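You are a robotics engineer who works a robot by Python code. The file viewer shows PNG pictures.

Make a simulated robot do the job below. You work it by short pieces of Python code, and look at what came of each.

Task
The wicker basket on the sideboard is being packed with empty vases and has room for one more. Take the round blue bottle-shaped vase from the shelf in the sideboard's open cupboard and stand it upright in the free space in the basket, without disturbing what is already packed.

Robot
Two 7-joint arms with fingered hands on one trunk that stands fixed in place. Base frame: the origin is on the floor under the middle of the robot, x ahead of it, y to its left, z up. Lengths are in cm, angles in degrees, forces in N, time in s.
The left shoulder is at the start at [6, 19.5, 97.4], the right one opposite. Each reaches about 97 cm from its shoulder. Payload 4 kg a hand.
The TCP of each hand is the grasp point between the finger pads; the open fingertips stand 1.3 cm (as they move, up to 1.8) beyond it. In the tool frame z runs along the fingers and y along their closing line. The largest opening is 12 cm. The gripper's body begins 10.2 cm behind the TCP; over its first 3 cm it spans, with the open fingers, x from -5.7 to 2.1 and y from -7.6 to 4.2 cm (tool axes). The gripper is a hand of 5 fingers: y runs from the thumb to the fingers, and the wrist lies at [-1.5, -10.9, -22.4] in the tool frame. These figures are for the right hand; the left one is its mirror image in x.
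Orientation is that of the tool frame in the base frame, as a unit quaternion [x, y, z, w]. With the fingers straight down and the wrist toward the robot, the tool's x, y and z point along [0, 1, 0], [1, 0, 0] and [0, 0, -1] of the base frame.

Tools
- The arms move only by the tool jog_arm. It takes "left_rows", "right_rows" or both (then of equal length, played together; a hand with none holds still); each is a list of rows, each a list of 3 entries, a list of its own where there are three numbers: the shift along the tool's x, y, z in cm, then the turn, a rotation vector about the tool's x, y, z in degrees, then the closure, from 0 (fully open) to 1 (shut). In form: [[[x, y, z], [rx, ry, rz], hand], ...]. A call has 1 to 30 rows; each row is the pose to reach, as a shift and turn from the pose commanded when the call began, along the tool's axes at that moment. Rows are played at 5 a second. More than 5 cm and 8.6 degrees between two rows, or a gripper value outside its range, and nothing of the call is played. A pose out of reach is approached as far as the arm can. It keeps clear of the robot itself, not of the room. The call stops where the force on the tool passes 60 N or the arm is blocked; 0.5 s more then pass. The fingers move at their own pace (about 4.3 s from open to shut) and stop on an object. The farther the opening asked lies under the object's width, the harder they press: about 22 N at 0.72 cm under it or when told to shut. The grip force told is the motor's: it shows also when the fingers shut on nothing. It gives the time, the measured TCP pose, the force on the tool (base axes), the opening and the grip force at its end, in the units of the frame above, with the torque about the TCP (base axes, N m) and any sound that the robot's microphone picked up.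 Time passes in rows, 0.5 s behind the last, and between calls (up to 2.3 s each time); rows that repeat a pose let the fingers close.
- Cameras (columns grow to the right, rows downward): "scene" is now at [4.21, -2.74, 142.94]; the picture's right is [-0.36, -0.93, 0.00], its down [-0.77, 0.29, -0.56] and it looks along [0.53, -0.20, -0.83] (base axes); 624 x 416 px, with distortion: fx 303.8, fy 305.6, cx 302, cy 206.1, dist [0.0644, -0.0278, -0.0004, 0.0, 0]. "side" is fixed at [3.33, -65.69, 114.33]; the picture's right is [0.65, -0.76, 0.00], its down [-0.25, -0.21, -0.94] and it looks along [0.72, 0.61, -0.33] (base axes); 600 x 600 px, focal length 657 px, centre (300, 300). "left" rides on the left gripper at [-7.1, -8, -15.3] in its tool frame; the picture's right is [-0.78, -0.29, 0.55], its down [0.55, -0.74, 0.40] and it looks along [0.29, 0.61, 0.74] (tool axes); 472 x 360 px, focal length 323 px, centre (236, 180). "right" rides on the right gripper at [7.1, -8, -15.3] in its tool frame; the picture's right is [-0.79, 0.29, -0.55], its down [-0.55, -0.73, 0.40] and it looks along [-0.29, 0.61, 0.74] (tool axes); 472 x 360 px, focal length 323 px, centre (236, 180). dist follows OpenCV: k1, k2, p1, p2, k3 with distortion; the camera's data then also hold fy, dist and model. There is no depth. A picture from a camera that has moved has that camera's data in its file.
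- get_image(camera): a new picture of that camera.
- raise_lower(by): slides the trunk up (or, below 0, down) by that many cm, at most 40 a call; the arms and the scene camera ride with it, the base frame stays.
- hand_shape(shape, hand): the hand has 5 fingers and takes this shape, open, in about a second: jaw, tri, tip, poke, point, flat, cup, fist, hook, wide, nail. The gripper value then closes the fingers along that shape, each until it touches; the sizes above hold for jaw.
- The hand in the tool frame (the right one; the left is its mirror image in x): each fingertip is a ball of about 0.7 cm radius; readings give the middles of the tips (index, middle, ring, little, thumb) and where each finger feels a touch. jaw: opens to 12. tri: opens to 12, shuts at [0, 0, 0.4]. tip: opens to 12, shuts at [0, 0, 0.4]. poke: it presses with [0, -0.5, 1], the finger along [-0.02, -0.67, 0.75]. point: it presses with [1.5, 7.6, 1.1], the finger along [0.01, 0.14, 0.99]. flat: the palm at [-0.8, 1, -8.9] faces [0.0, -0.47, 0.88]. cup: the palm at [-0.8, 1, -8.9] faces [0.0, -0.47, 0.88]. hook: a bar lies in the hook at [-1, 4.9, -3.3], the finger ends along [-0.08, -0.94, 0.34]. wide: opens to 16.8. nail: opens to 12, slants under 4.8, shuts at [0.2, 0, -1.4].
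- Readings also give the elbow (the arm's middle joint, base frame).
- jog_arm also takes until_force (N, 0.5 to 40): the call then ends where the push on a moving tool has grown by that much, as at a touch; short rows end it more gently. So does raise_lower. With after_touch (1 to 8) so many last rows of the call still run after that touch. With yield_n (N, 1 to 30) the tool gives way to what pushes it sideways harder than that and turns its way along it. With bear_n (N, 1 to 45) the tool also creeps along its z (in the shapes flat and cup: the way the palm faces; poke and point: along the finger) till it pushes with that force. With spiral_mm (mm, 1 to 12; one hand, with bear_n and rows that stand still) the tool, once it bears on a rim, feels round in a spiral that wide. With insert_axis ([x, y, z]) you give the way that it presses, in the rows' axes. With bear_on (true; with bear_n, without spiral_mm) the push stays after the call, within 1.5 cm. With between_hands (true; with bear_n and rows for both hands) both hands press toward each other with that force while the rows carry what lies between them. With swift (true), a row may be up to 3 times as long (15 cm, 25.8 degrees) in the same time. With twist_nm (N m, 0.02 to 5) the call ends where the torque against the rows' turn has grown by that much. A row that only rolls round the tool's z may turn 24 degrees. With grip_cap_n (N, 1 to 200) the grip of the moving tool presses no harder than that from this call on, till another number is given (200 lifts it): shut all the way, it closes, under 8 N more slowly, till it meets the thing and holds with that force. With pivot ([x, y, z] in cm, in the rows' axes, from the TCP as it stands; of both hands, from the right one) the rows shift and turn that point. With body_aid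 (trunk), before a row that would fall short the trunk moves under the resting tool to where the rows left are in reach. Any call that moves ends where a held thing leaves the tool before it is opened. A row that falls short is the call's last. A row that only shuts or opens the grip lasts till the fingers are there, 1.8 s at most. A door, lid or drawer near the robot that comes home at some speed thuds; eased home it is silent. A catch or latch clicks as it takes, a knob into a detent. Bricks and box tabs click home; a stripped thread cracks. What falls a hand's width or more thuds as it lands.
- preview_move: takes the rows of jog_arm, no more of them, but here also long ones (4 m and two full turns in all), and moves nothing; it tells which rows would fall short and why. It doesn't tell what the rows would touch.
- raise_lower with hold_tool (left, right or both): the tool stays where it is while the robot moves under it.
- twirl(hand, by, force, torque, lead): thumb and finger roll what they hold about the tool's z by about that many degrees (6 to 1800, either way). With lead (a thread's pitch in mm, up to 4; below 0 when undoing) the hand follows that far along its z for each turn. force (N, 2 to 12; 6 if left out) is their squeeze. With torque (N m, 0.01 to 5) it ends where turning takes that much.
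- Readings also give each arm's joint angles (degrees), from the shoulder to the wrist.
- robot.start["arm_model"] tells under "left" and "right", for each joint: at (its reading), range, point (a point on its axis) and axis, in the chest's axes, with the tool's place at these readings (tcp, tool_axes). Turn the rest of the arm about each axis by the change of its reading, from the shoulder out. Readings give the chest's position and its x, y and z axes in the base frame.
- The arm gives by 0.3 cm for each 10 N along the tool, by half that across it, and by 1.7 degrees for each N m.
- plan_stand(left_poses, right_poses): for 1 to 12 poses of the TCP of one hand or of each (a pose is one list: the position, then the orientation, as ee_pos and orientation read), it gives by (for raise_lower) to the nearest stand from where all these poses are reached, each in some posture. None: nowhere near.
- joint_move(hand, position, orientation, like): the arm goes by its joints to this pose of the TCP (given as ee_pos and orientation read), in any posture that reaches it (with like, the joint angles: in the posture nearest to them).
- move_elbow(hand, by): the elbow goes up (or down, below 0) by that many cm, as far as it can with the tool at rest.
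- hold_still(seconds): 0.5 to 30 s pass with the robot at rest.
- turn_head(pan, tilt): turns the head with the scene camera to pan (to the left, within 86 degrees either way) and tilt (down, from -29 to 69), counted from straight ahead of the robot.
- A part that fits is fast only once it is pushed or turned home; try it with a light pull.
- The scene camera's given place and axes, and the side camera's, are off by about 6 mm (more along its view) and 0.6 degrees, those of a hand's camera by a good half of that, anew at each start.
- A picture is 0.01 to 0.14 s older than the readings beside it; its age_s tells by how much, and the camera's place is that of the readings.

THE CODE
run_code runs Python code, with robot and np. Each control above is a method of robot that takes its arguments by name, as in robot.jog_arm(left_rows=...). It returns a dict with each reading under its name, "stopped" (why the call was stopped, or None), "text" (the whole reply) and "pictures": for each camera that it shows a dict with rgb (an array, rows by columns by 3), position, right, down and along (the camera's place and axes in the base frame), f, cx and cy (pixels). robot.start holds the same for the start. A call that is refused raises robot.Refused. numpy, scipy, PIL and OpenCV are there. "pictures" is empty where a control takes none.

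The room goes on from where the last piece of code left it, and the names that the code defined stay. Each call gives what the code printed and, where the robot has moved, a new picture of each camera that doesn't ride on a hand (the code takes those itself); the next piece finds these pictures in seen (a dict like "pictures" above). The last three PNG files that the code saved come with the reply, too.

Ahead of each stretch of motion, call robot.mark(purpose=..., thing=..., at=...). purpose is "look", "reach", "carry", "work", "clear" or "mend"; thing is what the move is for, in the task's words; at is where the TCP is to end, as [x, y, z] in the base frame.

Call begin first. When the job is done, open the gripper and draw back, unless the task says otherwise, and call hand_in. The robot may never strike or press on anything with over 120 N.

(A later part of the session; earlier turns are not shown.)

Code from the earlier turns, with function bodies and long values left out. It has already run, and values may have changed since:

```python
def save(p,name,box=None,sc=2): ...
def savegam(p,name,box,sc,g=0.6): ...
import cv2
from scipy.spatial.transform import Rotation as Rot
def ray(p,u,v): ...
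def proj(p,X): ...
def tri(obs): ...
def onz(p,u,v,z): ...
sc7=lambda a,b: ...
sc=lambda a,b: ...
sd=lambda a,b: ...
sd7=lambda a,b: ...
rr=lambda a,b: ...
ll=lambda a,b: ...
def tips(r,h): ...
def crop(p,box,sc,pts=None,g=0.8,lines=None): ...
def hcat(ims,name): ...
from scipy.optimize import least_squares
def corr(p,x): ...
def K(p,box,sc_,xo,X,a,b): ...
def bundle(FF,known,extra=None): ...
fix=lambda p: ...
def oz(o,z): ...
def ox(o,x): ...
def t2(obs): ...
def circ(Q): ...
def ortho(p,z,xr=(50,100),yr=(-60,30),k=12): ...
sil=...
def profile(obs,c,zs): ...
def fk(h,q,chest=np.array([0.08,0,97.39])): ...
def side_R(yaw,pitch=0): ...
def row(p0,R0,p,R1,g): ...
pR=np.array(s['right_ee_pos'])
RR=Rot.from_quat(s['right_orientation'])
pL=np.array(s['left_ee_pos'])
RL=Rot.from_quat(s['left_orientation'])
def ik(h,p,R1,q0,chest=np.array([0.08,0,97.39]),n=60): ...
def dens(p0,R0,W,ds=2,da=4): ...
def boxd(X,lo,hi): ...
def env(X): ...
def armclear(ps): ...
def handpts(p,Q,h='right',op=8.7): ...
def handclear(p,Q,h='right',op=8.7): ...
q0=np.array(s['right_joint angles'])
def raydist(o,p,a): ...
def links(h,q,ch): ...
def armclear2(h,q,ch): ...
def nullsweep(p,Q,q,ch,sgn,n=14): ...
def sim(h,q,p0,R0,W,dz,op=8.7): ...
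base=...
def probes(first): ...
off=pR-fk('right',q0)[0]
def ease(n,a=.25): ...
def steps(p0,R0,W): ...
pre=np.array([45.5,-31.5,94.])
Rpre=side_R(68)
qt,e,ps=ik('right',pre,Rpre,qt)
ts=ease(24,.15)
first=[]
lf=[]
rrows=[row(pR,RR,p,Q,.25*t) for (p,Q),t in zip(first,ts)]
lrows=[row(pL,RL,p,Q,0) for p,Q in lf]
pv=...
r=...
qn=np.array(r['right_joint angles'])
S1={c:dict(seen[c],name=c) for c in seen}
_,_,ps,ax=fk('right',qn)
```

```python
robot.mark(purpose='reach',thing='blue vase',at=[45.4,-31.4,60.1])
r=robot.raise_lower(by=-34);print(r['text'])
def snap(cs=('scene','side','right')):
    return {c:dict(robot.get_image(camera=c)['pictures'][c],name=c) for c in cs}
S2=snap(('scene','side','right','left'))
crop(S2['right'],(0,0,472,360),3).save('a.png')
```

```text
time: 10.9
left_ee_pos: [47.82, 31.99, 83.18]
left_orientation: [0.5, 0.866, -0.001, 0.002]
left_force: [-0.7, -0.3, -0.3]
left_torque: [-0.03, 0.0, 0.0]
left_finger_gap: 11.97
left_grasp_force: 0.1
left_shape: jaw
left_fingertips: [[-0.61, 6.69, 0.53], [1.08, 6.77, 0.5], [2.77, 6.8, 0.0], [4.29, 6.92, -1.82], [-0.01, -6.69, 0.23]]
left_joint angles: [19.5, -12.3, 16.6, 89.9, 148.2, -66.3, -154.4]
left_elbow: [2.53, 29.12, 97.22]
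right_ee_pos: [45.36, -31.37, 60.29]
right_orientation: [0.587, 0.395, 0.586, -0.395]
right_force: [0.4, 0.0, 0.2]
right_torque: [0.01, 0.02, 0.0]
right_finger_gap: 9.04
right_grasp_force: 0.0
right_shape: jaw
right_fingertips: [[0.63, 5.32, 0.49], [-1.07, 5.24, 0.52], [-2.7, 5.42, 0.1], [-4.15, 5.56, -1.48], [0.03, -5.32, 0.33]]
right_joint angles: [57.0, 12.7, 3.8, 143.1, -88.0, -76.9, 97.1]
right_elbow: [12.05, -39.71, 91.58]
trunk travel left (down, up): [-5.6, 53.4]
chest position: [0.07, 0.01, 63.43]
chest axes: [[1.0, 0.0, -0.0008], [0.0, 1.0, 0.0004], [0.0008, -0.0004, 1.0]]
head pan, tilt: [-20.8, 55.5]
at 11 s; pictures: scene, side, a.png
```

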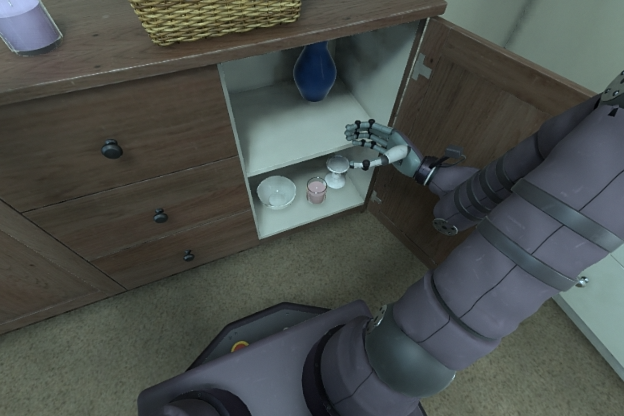

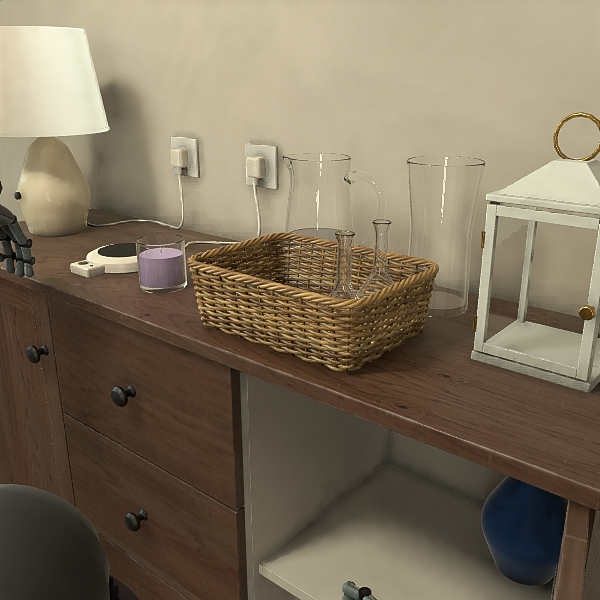

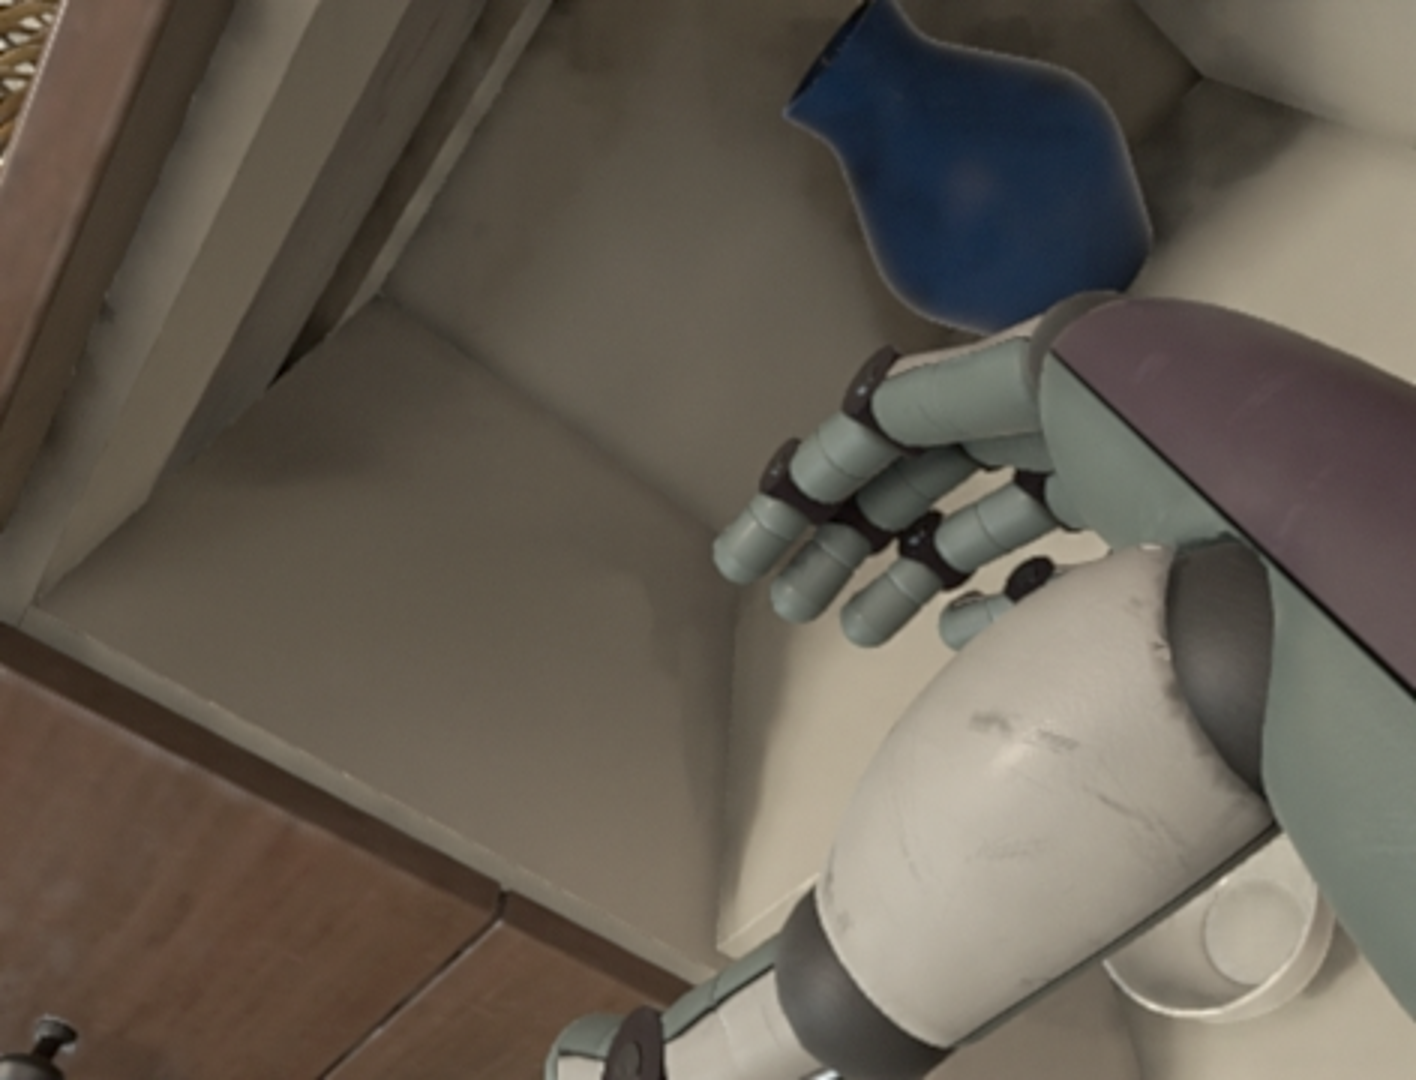

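```python
def bluemask(p,box=None):
    a=np.asarray(p['rgb'],float);a=cv2.GaussianBlur(a,(0,0),.7)
    m=(a[...,2]>a[...,0]*1.15+2)&(a[...,2]>a[...,1]*1.02)
    return m
r3=lambda a,b:(S2['right'],a/3,b/3)
left_s=[(784,113),(800,123),(820,137),(836,155),(847,185),(858,220),(872,255),(890,288),(915,312),(945,325),(985,333)]
right_s=[(893,3),(903,18),(915,31),(935,40),(970,47),(1010,55),(1050,63),(1080,76),(1105,100),(1122,135),(1138,180),(1150,220),(1153,245)]
def rz(o,c):
    a,d=ray(fix(o[0]),o[1],o[2]);t=((c-a[:2])@d[:2])/(d[:2]@d[:2]);X=a+d*t
    n=np.array([-d[1],d[0]]);n/=np.linalg.norm(n)
    return round(float((X[:2]-c)@n),2),round(float(X[2]),2)
c=np.array([86.6,-39.8])
print([rz(r3(*a),c) for a in left_s]);print([rz(r3(*a),c) for a in right_s])
def oy(o,y):
    a,d=ray(fix(o[0]),o[1],o[2]);return (a+d*(y-a[1])/d[1]).round(2)
print('left wall pts',[oy(r3(*a),-9.15) for a in[(35,603),(148,500),(190,460),(275,380),(380,292),(718,945)]])
print('back right',oz(r3(1203,77),43.45))
crop(S2['scene'],(270,25,360,115),10).save('a.png')
crop(S2['right'],(245,0,400,125),7,g=.6).save('b.png')
```

```text
[(3.3, 62.33), (3.16, 61.37), (3.02, 60.11), (3.17, 58.87), (3.92, 57.43), (4.89, 55.78), (5.79, 53.96), (6.5, 51.99), (6.61, 49.98), (6.1, 48.1), (5.03, 45.92)]
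[(-3.78, 61.36), (-3.61, 60.53), (-3.56, 59.67), (-3.88, 58.63), (-4.73, 57.07), (-5.69, 55.31), (-6.65, 53.55), (-7.17, 51.99), (-7.21, 50.19), (-6.66, 48.2), (-5.74, 45.76), (-4.82, 43.58), (-4.07, 42.36)]
left wall pts [array([59.86, -9.15, 75.89]), array([67.58, -9.15, 75.89]), array([71.31, -9.15, 75.95]), array([80.75, -9.15, 76.06]), array([96.77, -9.15, 75.73]), array([61.01, -9.15, 43.43])]
back right [ 96.11 -52.12  43.45]
at 11 s; pictures: a.png, b.png
```

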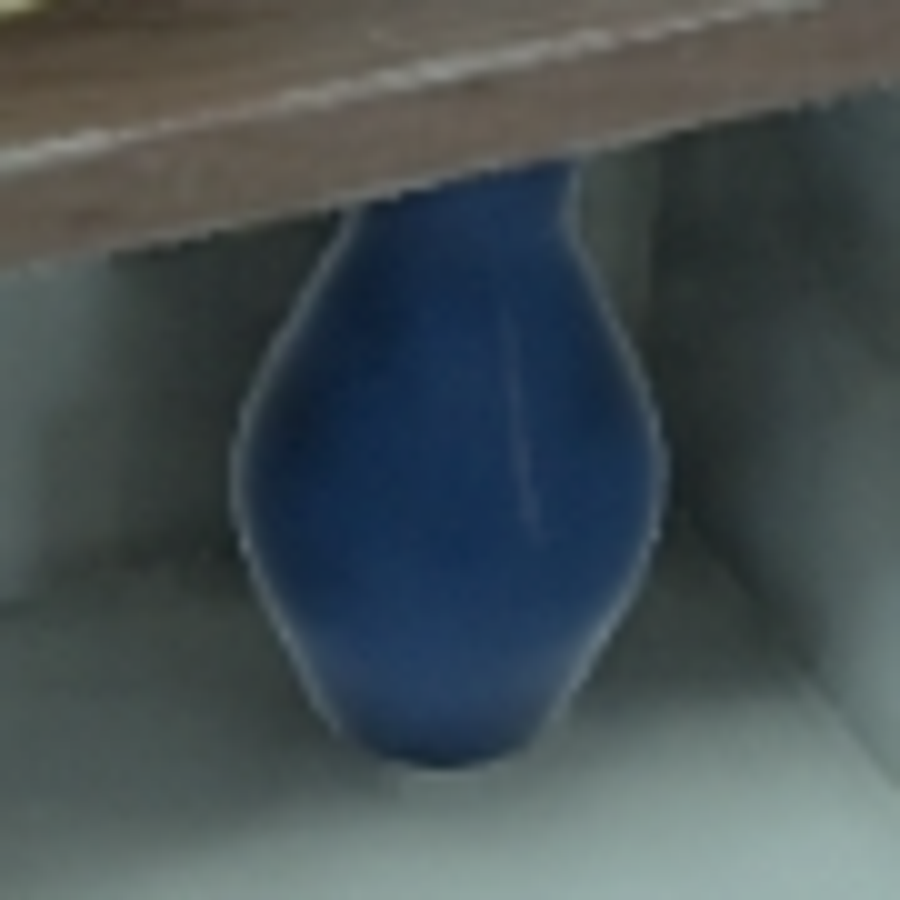

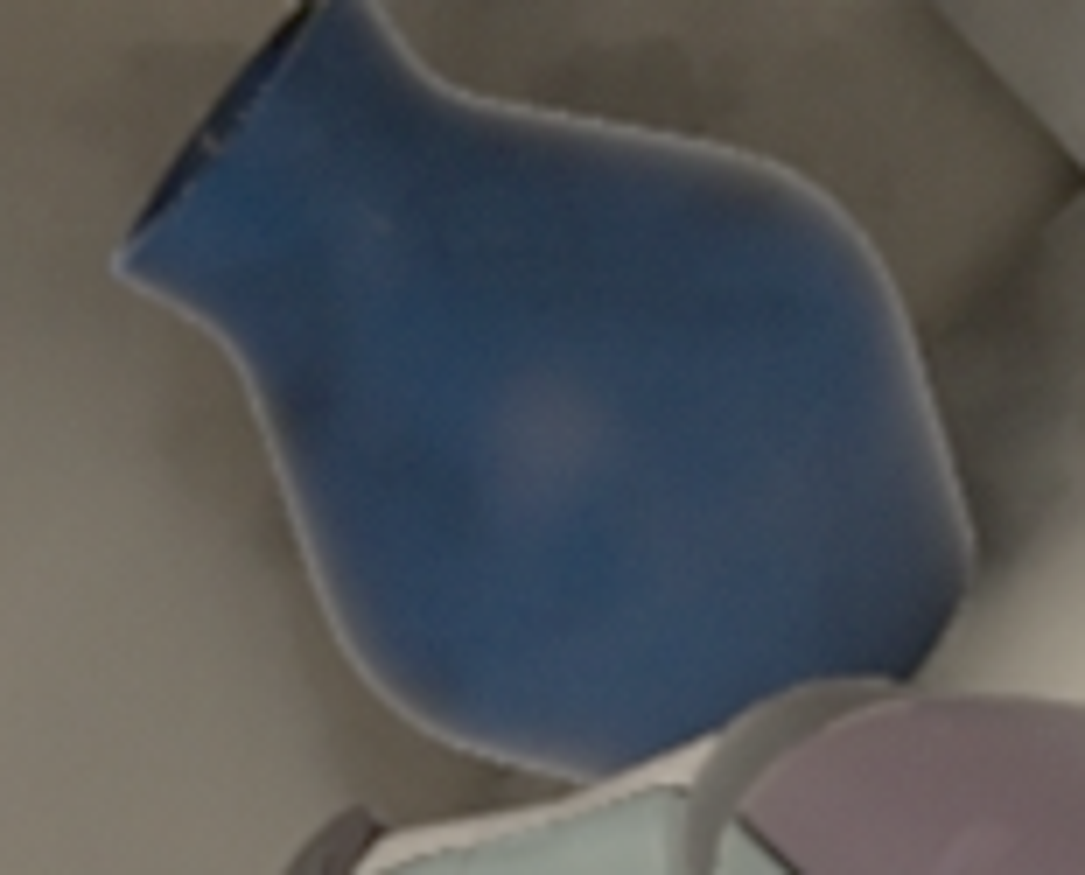

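```python
from scipy.interpolate import PchipInterpolator as PC
s10=lambda a,b:(S2['scene'],a/10+270,b/10+25)
r7=lambda a,b:(S2['right'],a/7+245,b/7)
obs=[sd7(*a) for a in sil+[(375,950),(430,988),(500,1012),(570,1020),(650,1010),(700,985)]]
obs+=[s10(*a) for a in[(340,222),(305,275),(270,335),(243,400),(230,470),(238,540),(262,610),(300,680),(340,738),(450,772),(540,735),(590,665),(640,570),(667,480),(655,400),(625,325),(592,260),(578,215),(580,170)]]
obs+=[r7(*a) for a in[(150,292),(200,322),(235,370),(260,445),(290,535),(322,620),(370,690),(440,740),(520,765),(390,15),(420,58),(470,92),(560,107),(660,126),(760,153),(830,192),(885,262),(920,350),(950,450),(972,530)]]
ZS=43.45
hk=np.array([0,2.5,5,7.5,10,12.5,15,16.3,18.9])
def vres(x,obs,z0=ZS):
    c=x[:2];hs=np.linspace(0,18.9,190);rs=PC(hk,x[2:])(hs);out=[]
    for o in obs:
        a,d=o;Q=a+np.outer((z0+hs-a[2])/d[2],d)
        f=np.linalg.norm(Q[:,:2]-c,axis=1)-rs;out.append(f.min())
    return np.array(out)
def vres3(x,rays,z0=ZS):
    c=x[:2];hs=np.linspace(0,18.9,95);rs=PC(hk,x[2:])(hs);out=[]
    for a,d in rays:
        t0=(np.r_[c,z0+9]-a)@d;X=a+np.outer(t0+np.linspace(-14,14,281),d)
        rr_=np.linalg.norm(X[:,:2]-c,axis=1);h=X[:,2]-z0
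        sl=np.interp(h,hs,np.gradient(rs,hs))
        f=(rr_-np.interp(h,hs,rs))/np.sqrt(1+sl**2)
        out.append(np.maximum(f,np.maximum(-h,h-18.9)).min())
    return np.array(out)
rays=[ray(fix(o[0]),o[1],o[2]) for o in obs]
so=least_squares(vres3,np.r_[86.6,-40,4.2,5.3,6.3,6.8,6.2,4.8,3.5,3.25,3.6],args=(rays,),loss='soft_l1',f_scale=.1,diff_step=1e-3)
VX=so.x;print(VX.round(2),so.fun.round(2))
def GR(yaw,pitch=5,roll=5): return side_R(yaw,pitch)*Rot.from_euler('z',-roll,degrees=True)
print(GR(15).as_matrix().round(2))
from scipy.interpolate import CubicSpline
def spline(p0,a0,W,n,ea=.25):
    K=np.array([np.r_[p0,a0]]+[np.r_[p,a] for p,a in W],float)
    d=np.r_[0,np.cumsum(np.linalg.norm(np.diff(K*[1,1,1,.3,.3,.3],axis=0),axis=1))]
    f=PC(d/d[-1],K);return [(k[:3],GR(*k[3:])) for k in f(ease(n,ea))]
cmdp=pre+[0,0,-34+.15];cmdR=Rpre
Win=spline(cmdp,(68,0,0),[([55,-33,60.3],(51,2,2)),([65,-36.5,60.4],(33,4,4)),([75,-39.3,60.4],(19,5,5))],14)
print(steps(cmdp,cmdR,Win))
qn=np.array(r['right_joint angles'])
sim('right',qn,cmdp,cmdR,Win+[([87.4,-39.8,60.35],GR(17))],-34)
print(robot.preview_move(right_rows=[row(cmdp,cmdR,p,Q,0) for p,Q in Win+[([87.4,-39.8,60.35],GR(17))]])['text'])
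```

```text
[ 86.82 -40.06   4.43   5.53   6.54   7.07   6.44   5.12   3.71   3.44
   3.95] [-0.06 -0.06 -0.07  0.01  0.1   0.05  0.01  0.05  0.08  0.01  0.06  0.04
  0.06  0.07  0.08  0.03 -0.07 -0.14 -0.21 -0.07  0.06  0.02 -0.01 -0.08
 -0.01  0.06  0.01  0.02  0.08 -0.09 -0.1  -0.17 -0.07 -0.04 -0.04  0.03
  0.05  0.   -0.06 -0.13 -0.04  0.08 -0.    0.03 -0.05 -0.   -0.12  0.16
  0.05  0.    0.06 -0.01  0.03  0.01  0.06  0.01  0.01  0.  ]
[[ 0.06  0.27  0.96]
 [ 0.11 -0.96  0.26]
 [ 0.99  0.09 -0.09]]
(np.float64(2.83), np.float64(4.83))
[ 46. -32.  60.] q [ 56.  13.   4. 143. -86. -76.  97.] err 0.0 elb [ 13. -40.  92.] [('door', 11.5), ('base', 22.9)] ('door', 9.5)
[ 47. -32.  60.] q [ 55.  13.   6. 143. -81. -75.  95.] err 0.0 elb [ 13. -40.  92.] [('door', 11.9), ('base', 23.1)] ('door', 9.1)
[ 50. -32.  60.] q [ 53.  14.   7. 143. -73. -72.  93.] err 0.0 elb [ 14. -40.  92.] [('door', 12.6), ('base', 23.5)] ('door', 8.6)
[ 52. -32.  60.] q [ 50.  15.  10. 142. -64. -70.  89.] err 0.0 elb [ 14. -39.  91.] [('door', 13.4), ('rwall', 22.5)] ('door', 7.9)
[ 55. -33.  60.] q [ 47.  16.  12. 140. -54. -67.  85.] err 0.0 elb [ 15. -39.  91.] [('door', 14.0), ('rwall', 21.1)] ('door', 7.2)
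[ 58. -34.  60.] q [ 45.  17.  14. 138. -45. -65.  81.] err 0.0 elb [ 16. -39.  91.] [('door', 14.1), ('rwall', 19.7)] ('rwall', 6.4)
[ 60. -35.  60.] q [ 42.  18.  15. 135. -36. -63.  77.] err 0.0 elb [ 17. -39.  91.] [('door', 14.0), ('rwall', 18.3)] ('rwall', 5.4)
[ 63. -36.  60.] q [ 39.  20.  16. 132. -27. -61.  73.] err 0.0 elb [ 19. -39.  90.] [('door', 13.8), ('rwall', 16.8)] ('rwall', 4.5)
[ 65. -37.  60.] q [ 36.  22.  16. 128. -19. -59.  68.] err 0.0 elb [ 20. -39.  90.] [('door', 13.6), ('rwall', 15.5)] ('rwall', 3.7)
[ 68. -37.  60.] q [ 33.  25.  17. 123. -12. -58.  64.] err 0.0 elb [ 22. -38.  89.] [('door', 13.3), ('rwall', 14.3)] ('rwall', 3.1)
[ 71. -38.  60.] q [ 31.  28.  17. 117.  -5. -57.  59.] err 0.0 elb [ 23. -38.  88.] [('door', 13.1), ('rwall', 13.4)] ('rwall', 2.5)
[ 73. -39.  60.] q [ 29.  30.  17. 113.   0. -56.  56.] err 0.0 elb [ 25. -38.  87.] [('door', 12.9), ('rwall', 13.0)] ('rwall', 2.1)
[ 74. -39.  60.] q [ 27.  32.  16. 109.   3. -55.  53.] err 0.0 elb [ 26. -37.  87.] [('rwall', 13.0), ('door', 13.0)] ('rwall', 1.9)
[ 75. -39.  60.] q [ 27.  32.  16. 108.   4. -55.  53.] err 0.0 elb [ 26. -37.  87.] [('rwall', 13.0), ('door', 13.1)] ('rwall', 1.8)
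[ 87. -40.  60.] q [ 20.  48.  15.  77.  12. -42.  43.] err 0.0 elb [ 33. -35.  80.] [('ceil', 7.4), ('top', 7.4)] ('rwall', 1.5)
every row is in reach
right fingertips at the last pose, as now bent (base frame): [[89.4, -44.5, 61.4], [89.2, -44.6, 59.7], [88.7, -45.1, 58.2], [87.2, -45.8, 56.8], [86.1, -34.6, 59.9]]
at 11 s; pictures: scene, side
```

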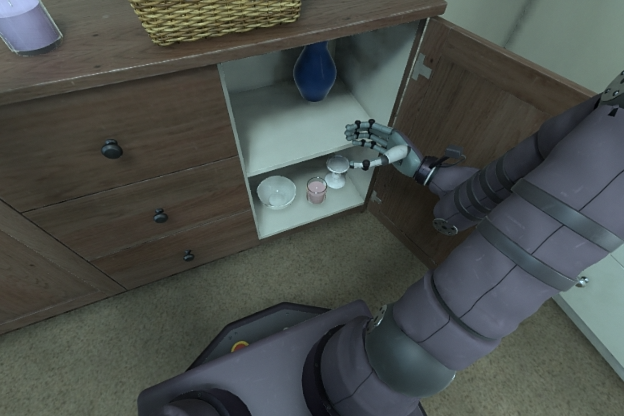

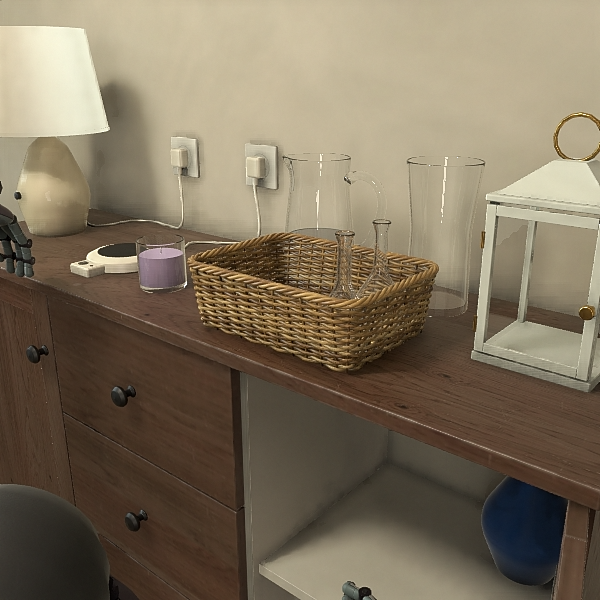

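```python
cmdp=np.array(r['right_ee_pos']);cmdR=Rpre
Win=spline(cmdp,(68,0,0),[([55,-32.5,60.3],(51,2,2)),([65,-35.5,60.4],(33,4,4)),([76,-38.9,60.4],(17,5,5))],15)
def play(W,g,**kw):
    global cmdp,cmdR
    gs=g if hasattr(g,'__len__') else [g]*len(W)
    out=robot.jog_arm(right_rows=[row(cmdp,cmdR,p,Q,gg) for (p,Q),gg in zip(W,gs)],**kw)
    cmdp,cmdR=np.array(W[-1][0],float),W[-1][1]
    print('\n'.join(l for l in out['text'].split('\n') if not l.startswith('left')));print('stopped',out['stopped'])
    return out
robot.mark(purpose='reach',thing='blue vase',at=[76,-38.9,60.4])
r=play(Win,np.clip(np.linspace(.25,-.1,15),0,1))
print(armclear2('right',r['right_joint angles'],np.array(r['chest position'])))
S3=snap()
def rings(c,z0,hs=(0,7.5,16.3,18.9),Q=None):
    a=np.linspace(0,2*np.pi,60);f=PC(hk,VX[2:]);out=[]
    for h in hs:
        X=np.c_[f(h)*np.cos(a),f(h)*np.sin(a),np.full(60,h)]
        out.append(np.r_[c,z0]+(X if Q is None else Q.apply(X)))
    return out
crop(fix(S3['right']),(0,0,472,360),3,tips(r,'right'),g=.6,lines=rings(VX[:2],ZS)).save('a.png')
crop(S3['scene'],(210,0,480,200),4).save('b.png')
```

```text
time: 14.2
right_ee_pos: [75.9, -38.84, 60.24]
right_orientation: [0.723, 0.14, 0.672, -0.07]
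right_force: [-0.1, 0.4, 0.1]
right_torque: [-0.02, 0.02, -0.01]
right_finger_gap: 12.01
right_grasp_force: 0.1
right_shape: jaw
right_fingertips: [[0.59, 6.71, 0.46], [-1.17, 6.71, 0.47], [-2.76, 6.9, -0.01], [-4.36, 6.7, -1.66], [0.04, -6.71, 0.07]]
right_joint angles: [24.9, 33.6, 16.1, 106.2, 8.0, -56.1, 50.1]
right_elbow: [26.64, -36.87, 86.25]
right joints allow a turn about the tool's z of: [50.0, -350.0]
trunk travel left (down, up): [-5.6, 53.4]
chest position: [0.12, 0.03, 63.43]
chest axes: [[1.0, 0.0, -0.0015], [0.0, 1.0, 0.0002], [0.0015, -0.0002, 1.0]]
head pan, tilt: [-20.8, 55.5]
stopped None
[('top', 12.3), ('ceil', 13.0)]
at 14 s; pictures: scene, side, a.png, b.png
```

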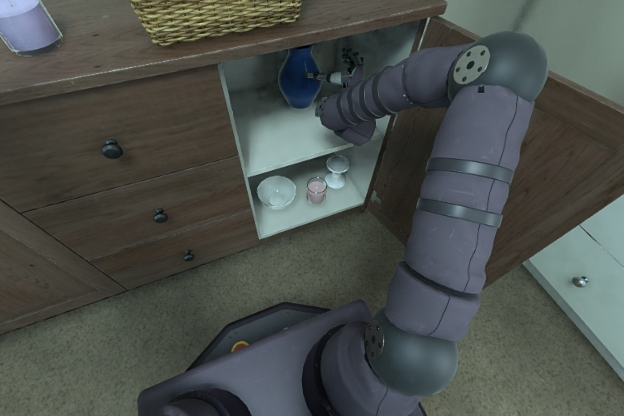

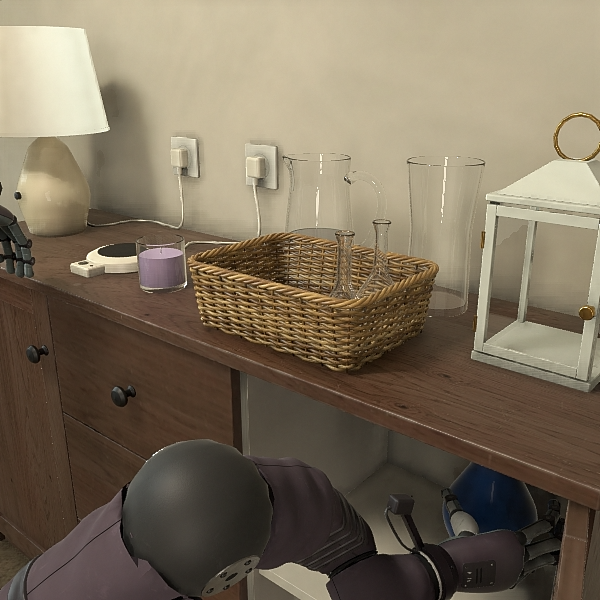

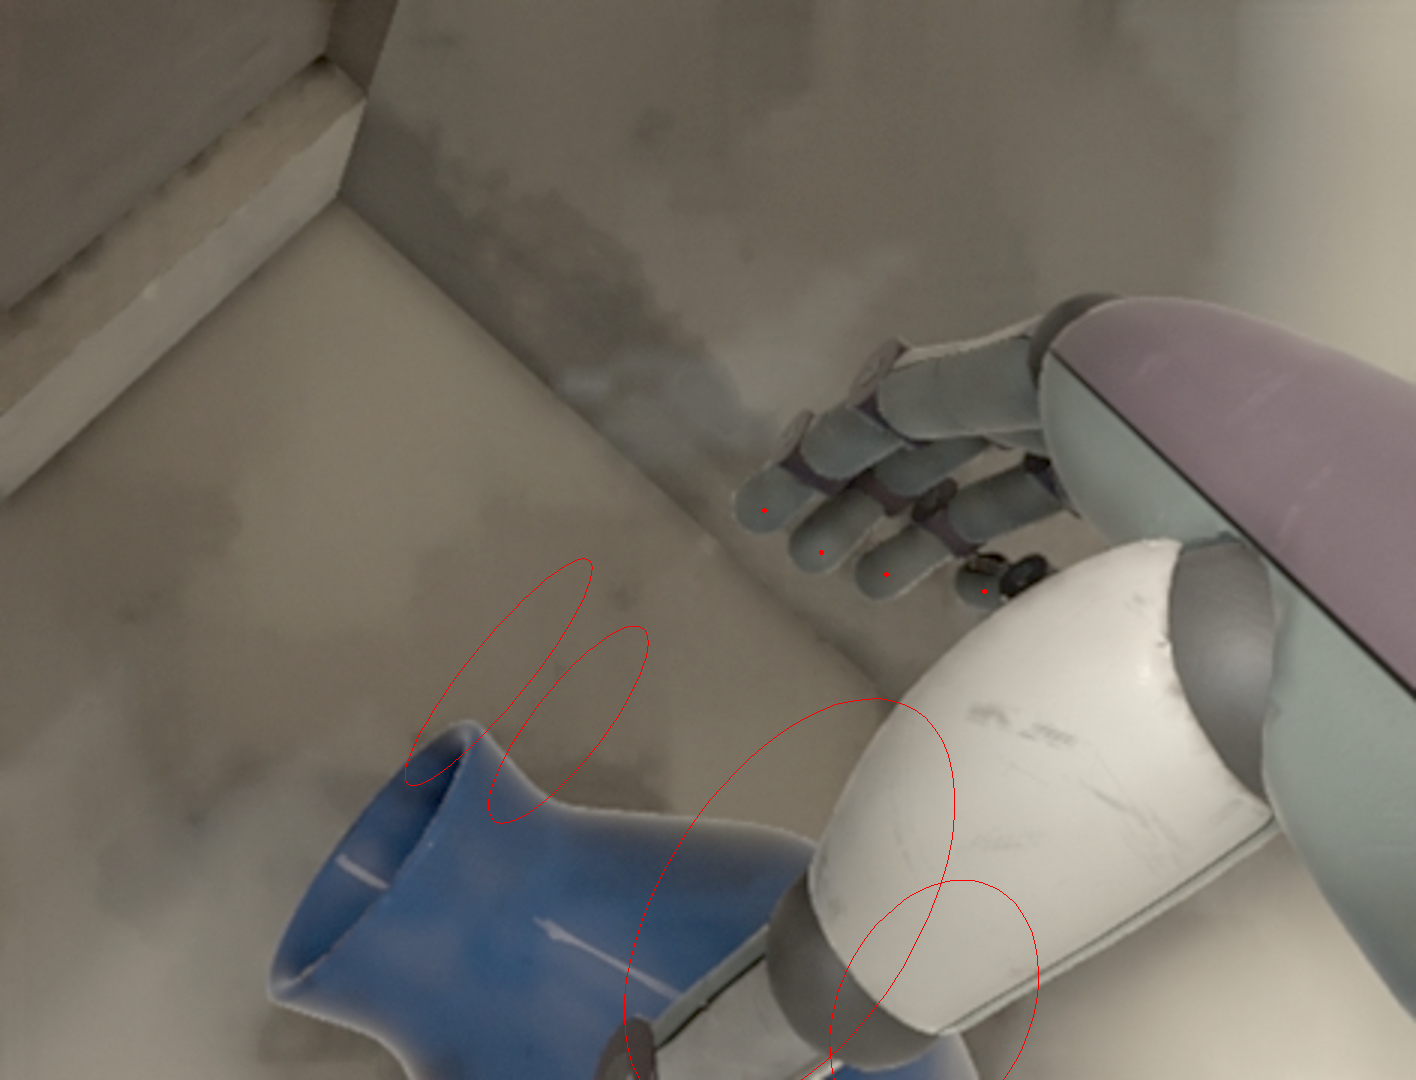

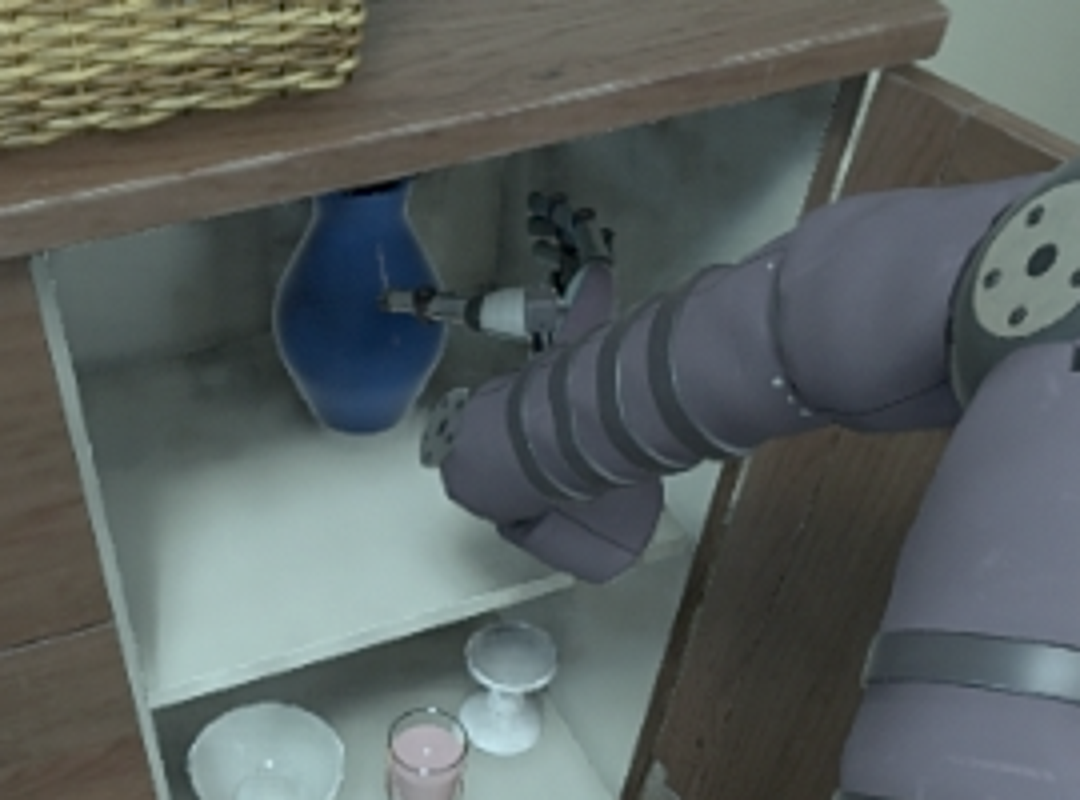

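```python
S4=snap()
for c in S4:
    m3=bluemask(S3[c]);m4=bluemask(S4[c])
    box={'scene':(270,40,330,112),'side':(440,455,545,545),'right':(80,230,280,360)}[c]
    f=lambda m:(np.argwhere(m[box[1]:box[3],box[0]:box[2]]).mean(0).round(2),int(m[box[1]:box[3],box[0]:box[2]].sum()))
    print(c,f(m3),f(m4))
crop(S4['scene'],(255,30,345,120),10).save('a.png')
crop(S4['right'],(80,225,340,360),6,g=.6).save('b.png')
crop(S4['side'],(425,445,575,595),7,g=.6).save('c.png')
```

```text
scene (array([39.25, 31.42]), 2364) (array([39.  , 31.25]), 2397)
side (array([45.38, 50.42]), 3636) (array([45.37, 50.34]), 3632)
right (array([77.27, 90.28]), 11691) (array([77.33, 90.23]), 11684)
at 14 s; pictures: a.png, b.png, c.png
```

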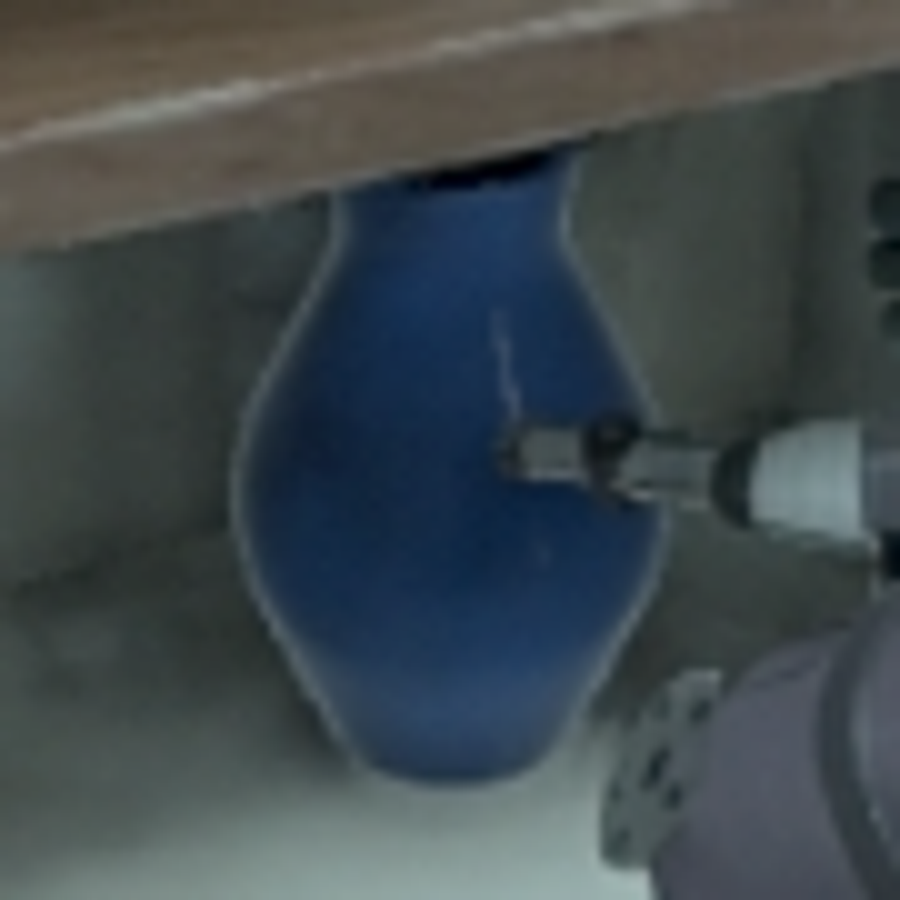

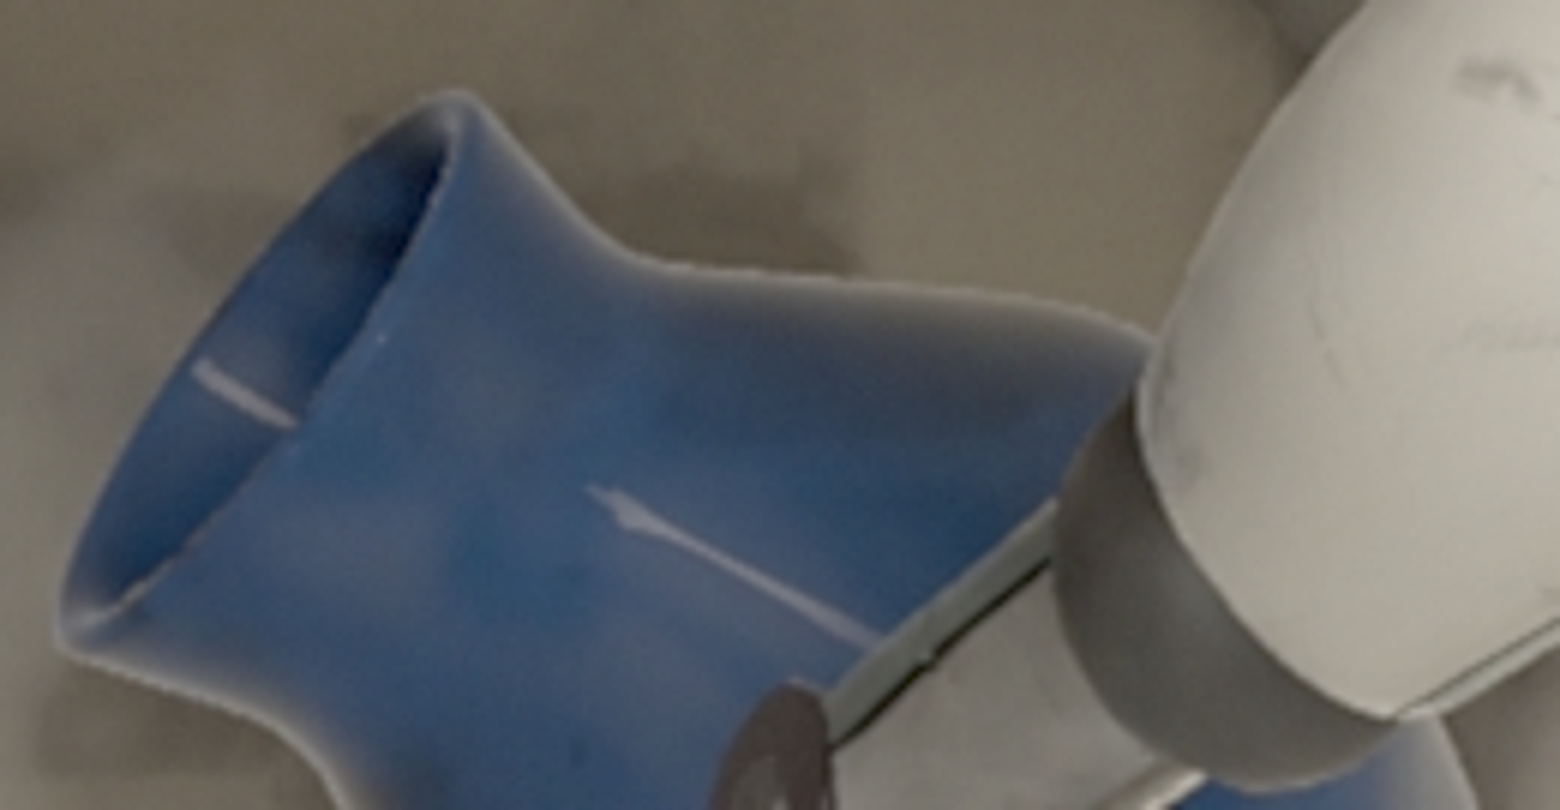

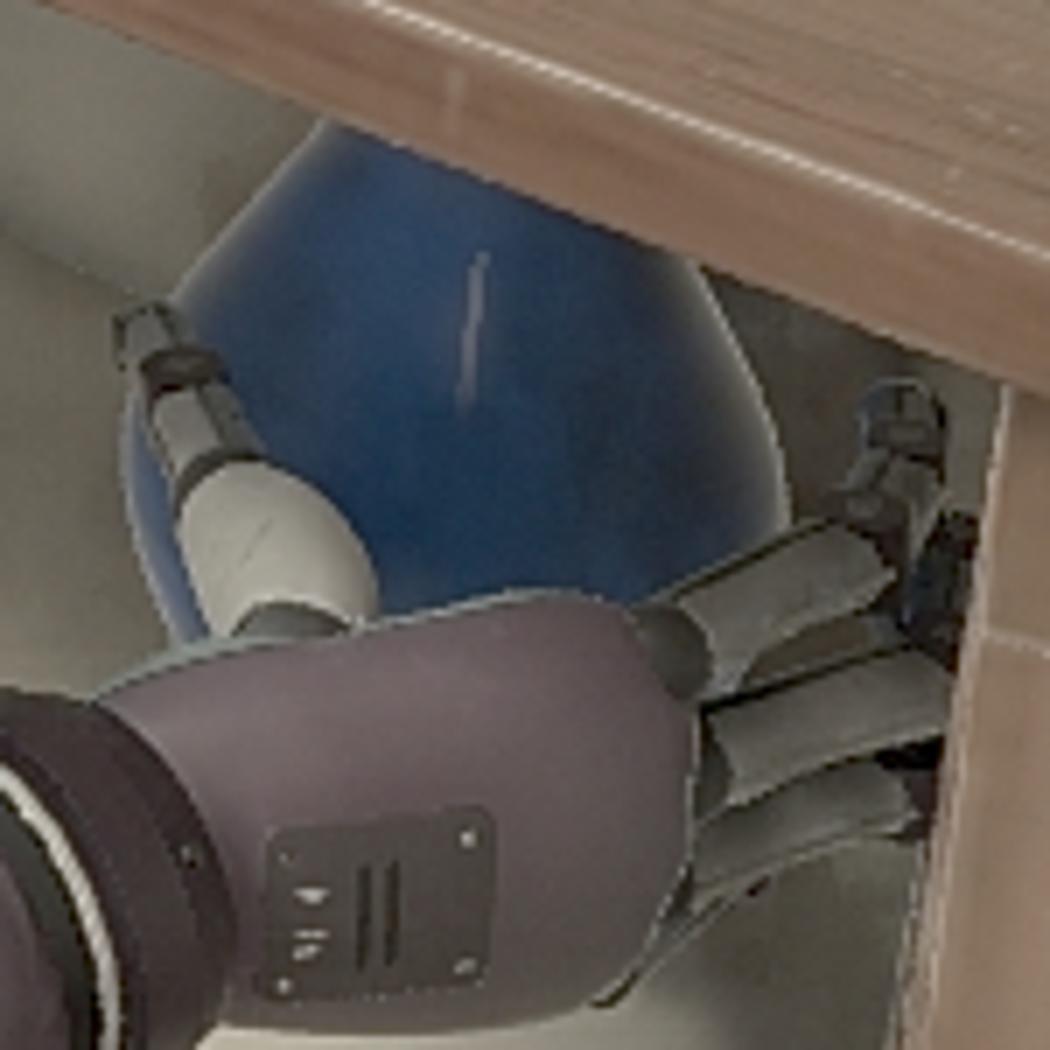

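```python
o2=[(S4['scene'],a/10+255,b/10+30) for a,b in[(328,215),(310,275),(275,350),(243,420),(228,490),(240,570),(275,650),(320,720),(450,790),(545,745),(600,670),(650,580),(635,370),(600,295),(572,220),(578,175)]]
o2+=[(S4['right'],a/6+80,b/6+225) for a,b in[(495,122),(535,175),(575,220),(620,250),(680,261),(800,274),(920,285),(1040,299),(1110,318),(100,673),(170,696),(240,720),(290,746),(325,795),(1465,780)]]
o2+=[(S4['side'],a/7+425,b/7+445) for a,b in[(310,130),(260,190),(200,260),(120,440),(128,520),(160,620),(705,285),(745,365),(778,440),(789,500)]]
rays2=[ray(fix(o[0]),o[1],o[2]) for o in o2]
so=least_squares(lambda x:np.r_[vres3(np.r_[x[:2],x[4:]],rays),vres3(x[2:],rays2)],np.r_[VX[:2],85.8,-34.3,VX[2:]],loss='soft_l1',f_scale=.1,diff_step=1e-3)
print(so.x.round(2),so.fun[len(rays):].round(2));VX=so.x[2:]
print([rz(o,VX[:2]) for o in o2[16:31]])
crop(fix(S4['right']),(80,225,340,360),6,g=.6,lines=rings(VX[:2],ZS)).save('b.png')
def vdist(X,c=None,z0=ZS):
    c=VX[:2] if c is None else c
    hs=np.linspace(0,18.9,95);rs=PC(hk,VX[2:])(hs)
    rr_=np.linalg.norm(X[:,:2]-c,axis=1);h=X[:,2]-z0
    return np.hypot(rr_[:,None]-rs,h[:,None]-hs).min(1)*np.where((rr_<np.interp(h,hs,rs))&(h<18.9),-1,1)
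Qg=GR(22);pg=np.r_[VX[:2]+0.7*Qg.as_matrix()[:2,2],60.35];print(pg)
cmdp=np.array(r['right_ee_pos'])
Wg=spline(cmdp,(17,5,5),[(pg+[-6,-2,0],(20,5,5)),(pg,(22,5,5))],9)
ft=np.array(r['right_fingertips'])
for p,Q in Wg:print(p.round(1),(vdist(p+Q.apply(ft))-.75).round(1))
print((pg+Qg.apply(ft*[1,.62,1])).round(2))
sim('right',np.array(r['right_joint angles']),cmdp,cmdR,Wg[-1:],-34)
```

```text
[ 86.74 -40.05  85.13 -34.32   4.31   5.47   6.49   7.03   6.38   5.08
   3.75   3.44   3.93] [ 0.06  0.04 -0.15 -0.08 -0.06  0.03  0.08  0.04  0.05 -0.37 -0.31 -0.18
 -0.16  0.01  0.1   0.14 -0.01 -0.01 -0.07 -0.04  0.08  0.09  0.04  0.07
  0.08 -0.03  0.04 -0.01 -0.06 -0.   -0.04 -0.03 -0.07 -0.12 -0.04 -0.01
 -0.05 -0.19 -0.22 -0.07 -0.11]
[(-3.77, 61.96), (-3.54, 61.1), (-3.38, 60.28), (-3.42, 59.53), (-3.76, 58.77), (-4.57, 57.29), (-5.43, 55.8), (-6.3, 54.26), (-6.7, 53.24), (3.75, 61.96), (3.59, 61.11), (3.44, 60.23), (3.4, 59.54), (3.65, 58.85), (-4.58, 42.92)]
[ 85.78129273 -34.05523993  60.35      ]
[ 76.2 -38.5  60.3] [7.6 7.4 7.3 7.9 6.3]
[ 77.2 -37.7  60.3] [6.4 6.4 6.2 6.8 5.8]
[ 78.4 -36.8  60.3] [4.9 5.1 5.  5.4 5.1]
[ 79.7 -36.1  60.3] [3.6 4.  3.8 4.2 4.5]
[ 81.1 -35.4  60.4] [2.7 3.1 2.9 3.1 3.8]
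[ 82.6 -34.9  60.4] [2.  2.5 2.3 2.2 3.3]
[ 84.1 -34.4  60.4] [1.8 2.3 2.  1.7 2.8]
[ 85.3 -34.1  60.4] [2.1 2.5 2.1 1.5 2.6]
[ 85.8 -34.1  60.4] [2.2 2.6 2.2 1.5 2.5]
[[ 87.82 -37.65  61.26]
 [ 87.74 -37.84  59.51]
 [ 87.27 -38.31  57.98]
 [ 85.62 -38.99  56.53]
 [ 84.27 -30.19  60.02]]
[ 86. -34.  60.] q [ 19.  45.  17.  86.   9. -45.  45.] err 0.0 elb [ 32. -35.  82.] [('top', 7.9), ('ceil', 8.0)] ('ceil', 5.3)
at 14 s; pictures: b.png
```

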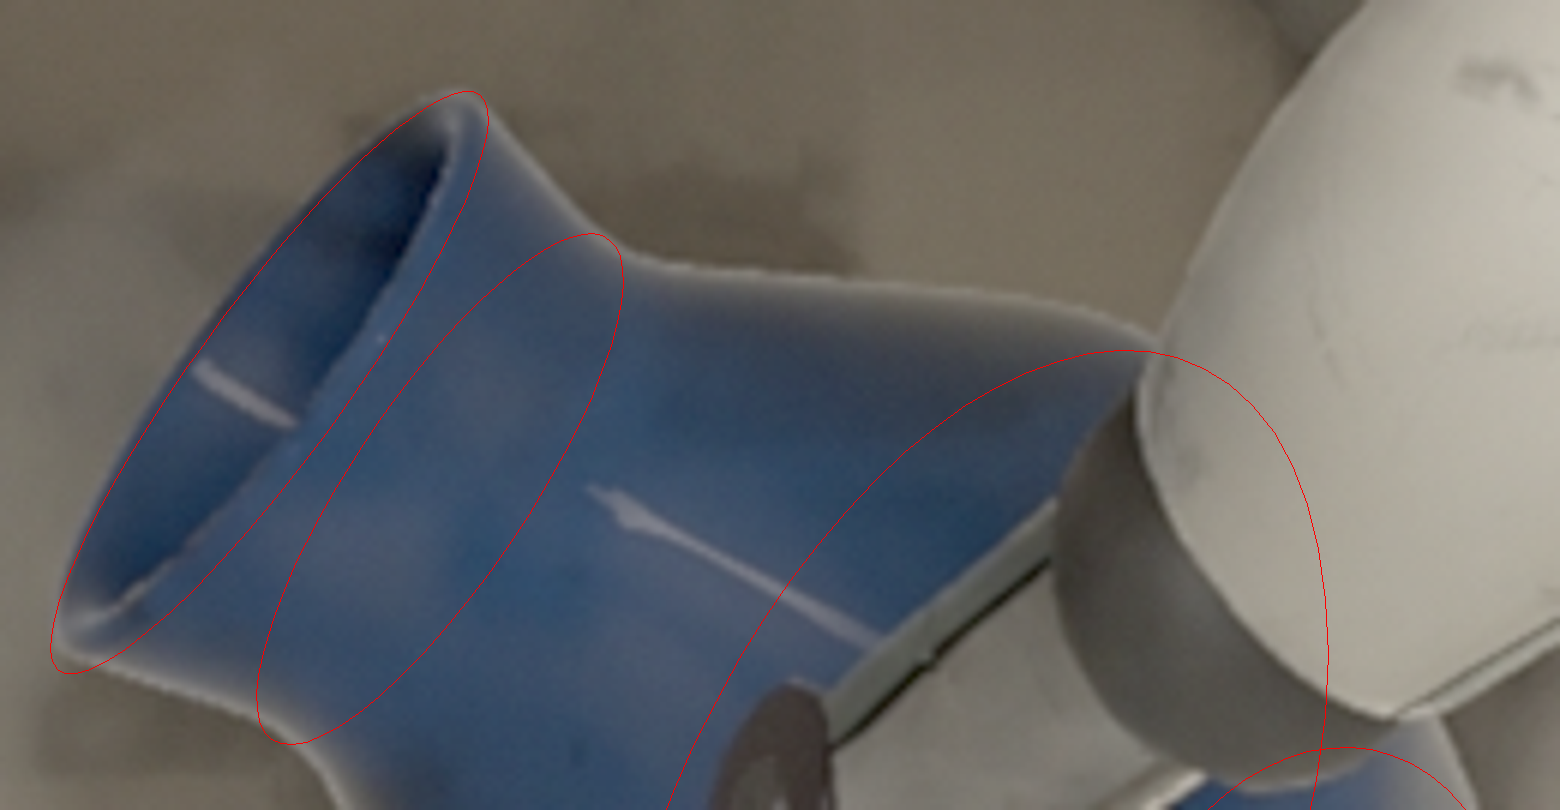

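```python
pg=np.r_[VX[:2]+0.7*Qg.as_matrix()[:2,2],60.45]
Wg=spline(cmdp,(17,5,5),[(pg+[-6,-2.2,0],(20,5,5)),(pg,(22,5,5))],9)
robot.mark(purpose='reach',thing='blue vase',at=[float(round(a,1)) for a in pg])
r=play(Wg,0)
print(armclear2('right',r['right_joint angles'],np.array(r['chest position'])))
S5=snap()
crop(fix(S5['right']),(0,0,472,360),3,tips(r,'right'),g=.6,lines=rings(VX[:2],ZS)).save('a.png')
crop(fix(S5['scene']),(250,20,390,140),8,tips(r,'right'),lines=rings(VX[:2],ZS)).save('b.png')
```

```text
time: 16.5
right_ee_pos: [85.81, -34.11, 60.52]
right_orientation: [0.719, 0.172, 0.666, -0.101]
right_force: [-1.2, 0.2, -0.2]
right_torque: [0.02, 0.04, -0.03]
right_finger_gap: 12.01
right_grasp_force: 0.1
right_shape: jaw
right_fingertips: [[0.59, 6.71, 0.46], [-1.17, 6.71, 0.47], [-2.76, 6.9, -0.01], [-4.36, 6.7, -1.66], [0.02, -6.8, 0.15]]
right_touch: [-, -, -, -, [0.21, -4.92, -2.37]]
right_joint angles: [19.0, 44.6, 16.8, 85.8, 9.4, -45.0, 44.7]
right_elbow: [32.41, -34.35, 81.94]
right joints allow a turn about the tool's z of: [30.0, -350.0]
trunk travel left (down, up): [-5.6, 53.4]
chest position: [0.12, 0.04, 63.43]
chest axes: [[1.0, 0.0, -0.0017], [0.0, 1.0, 0.0001], [0.0017, -0.0001, 1.0]]
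head pan, tilt: [-20.8, 55.5]
stopped None
[('top', 7.6), ('ceil', 7.8)]
at 17 s; pictures: scene, side, a.png, b.png
```

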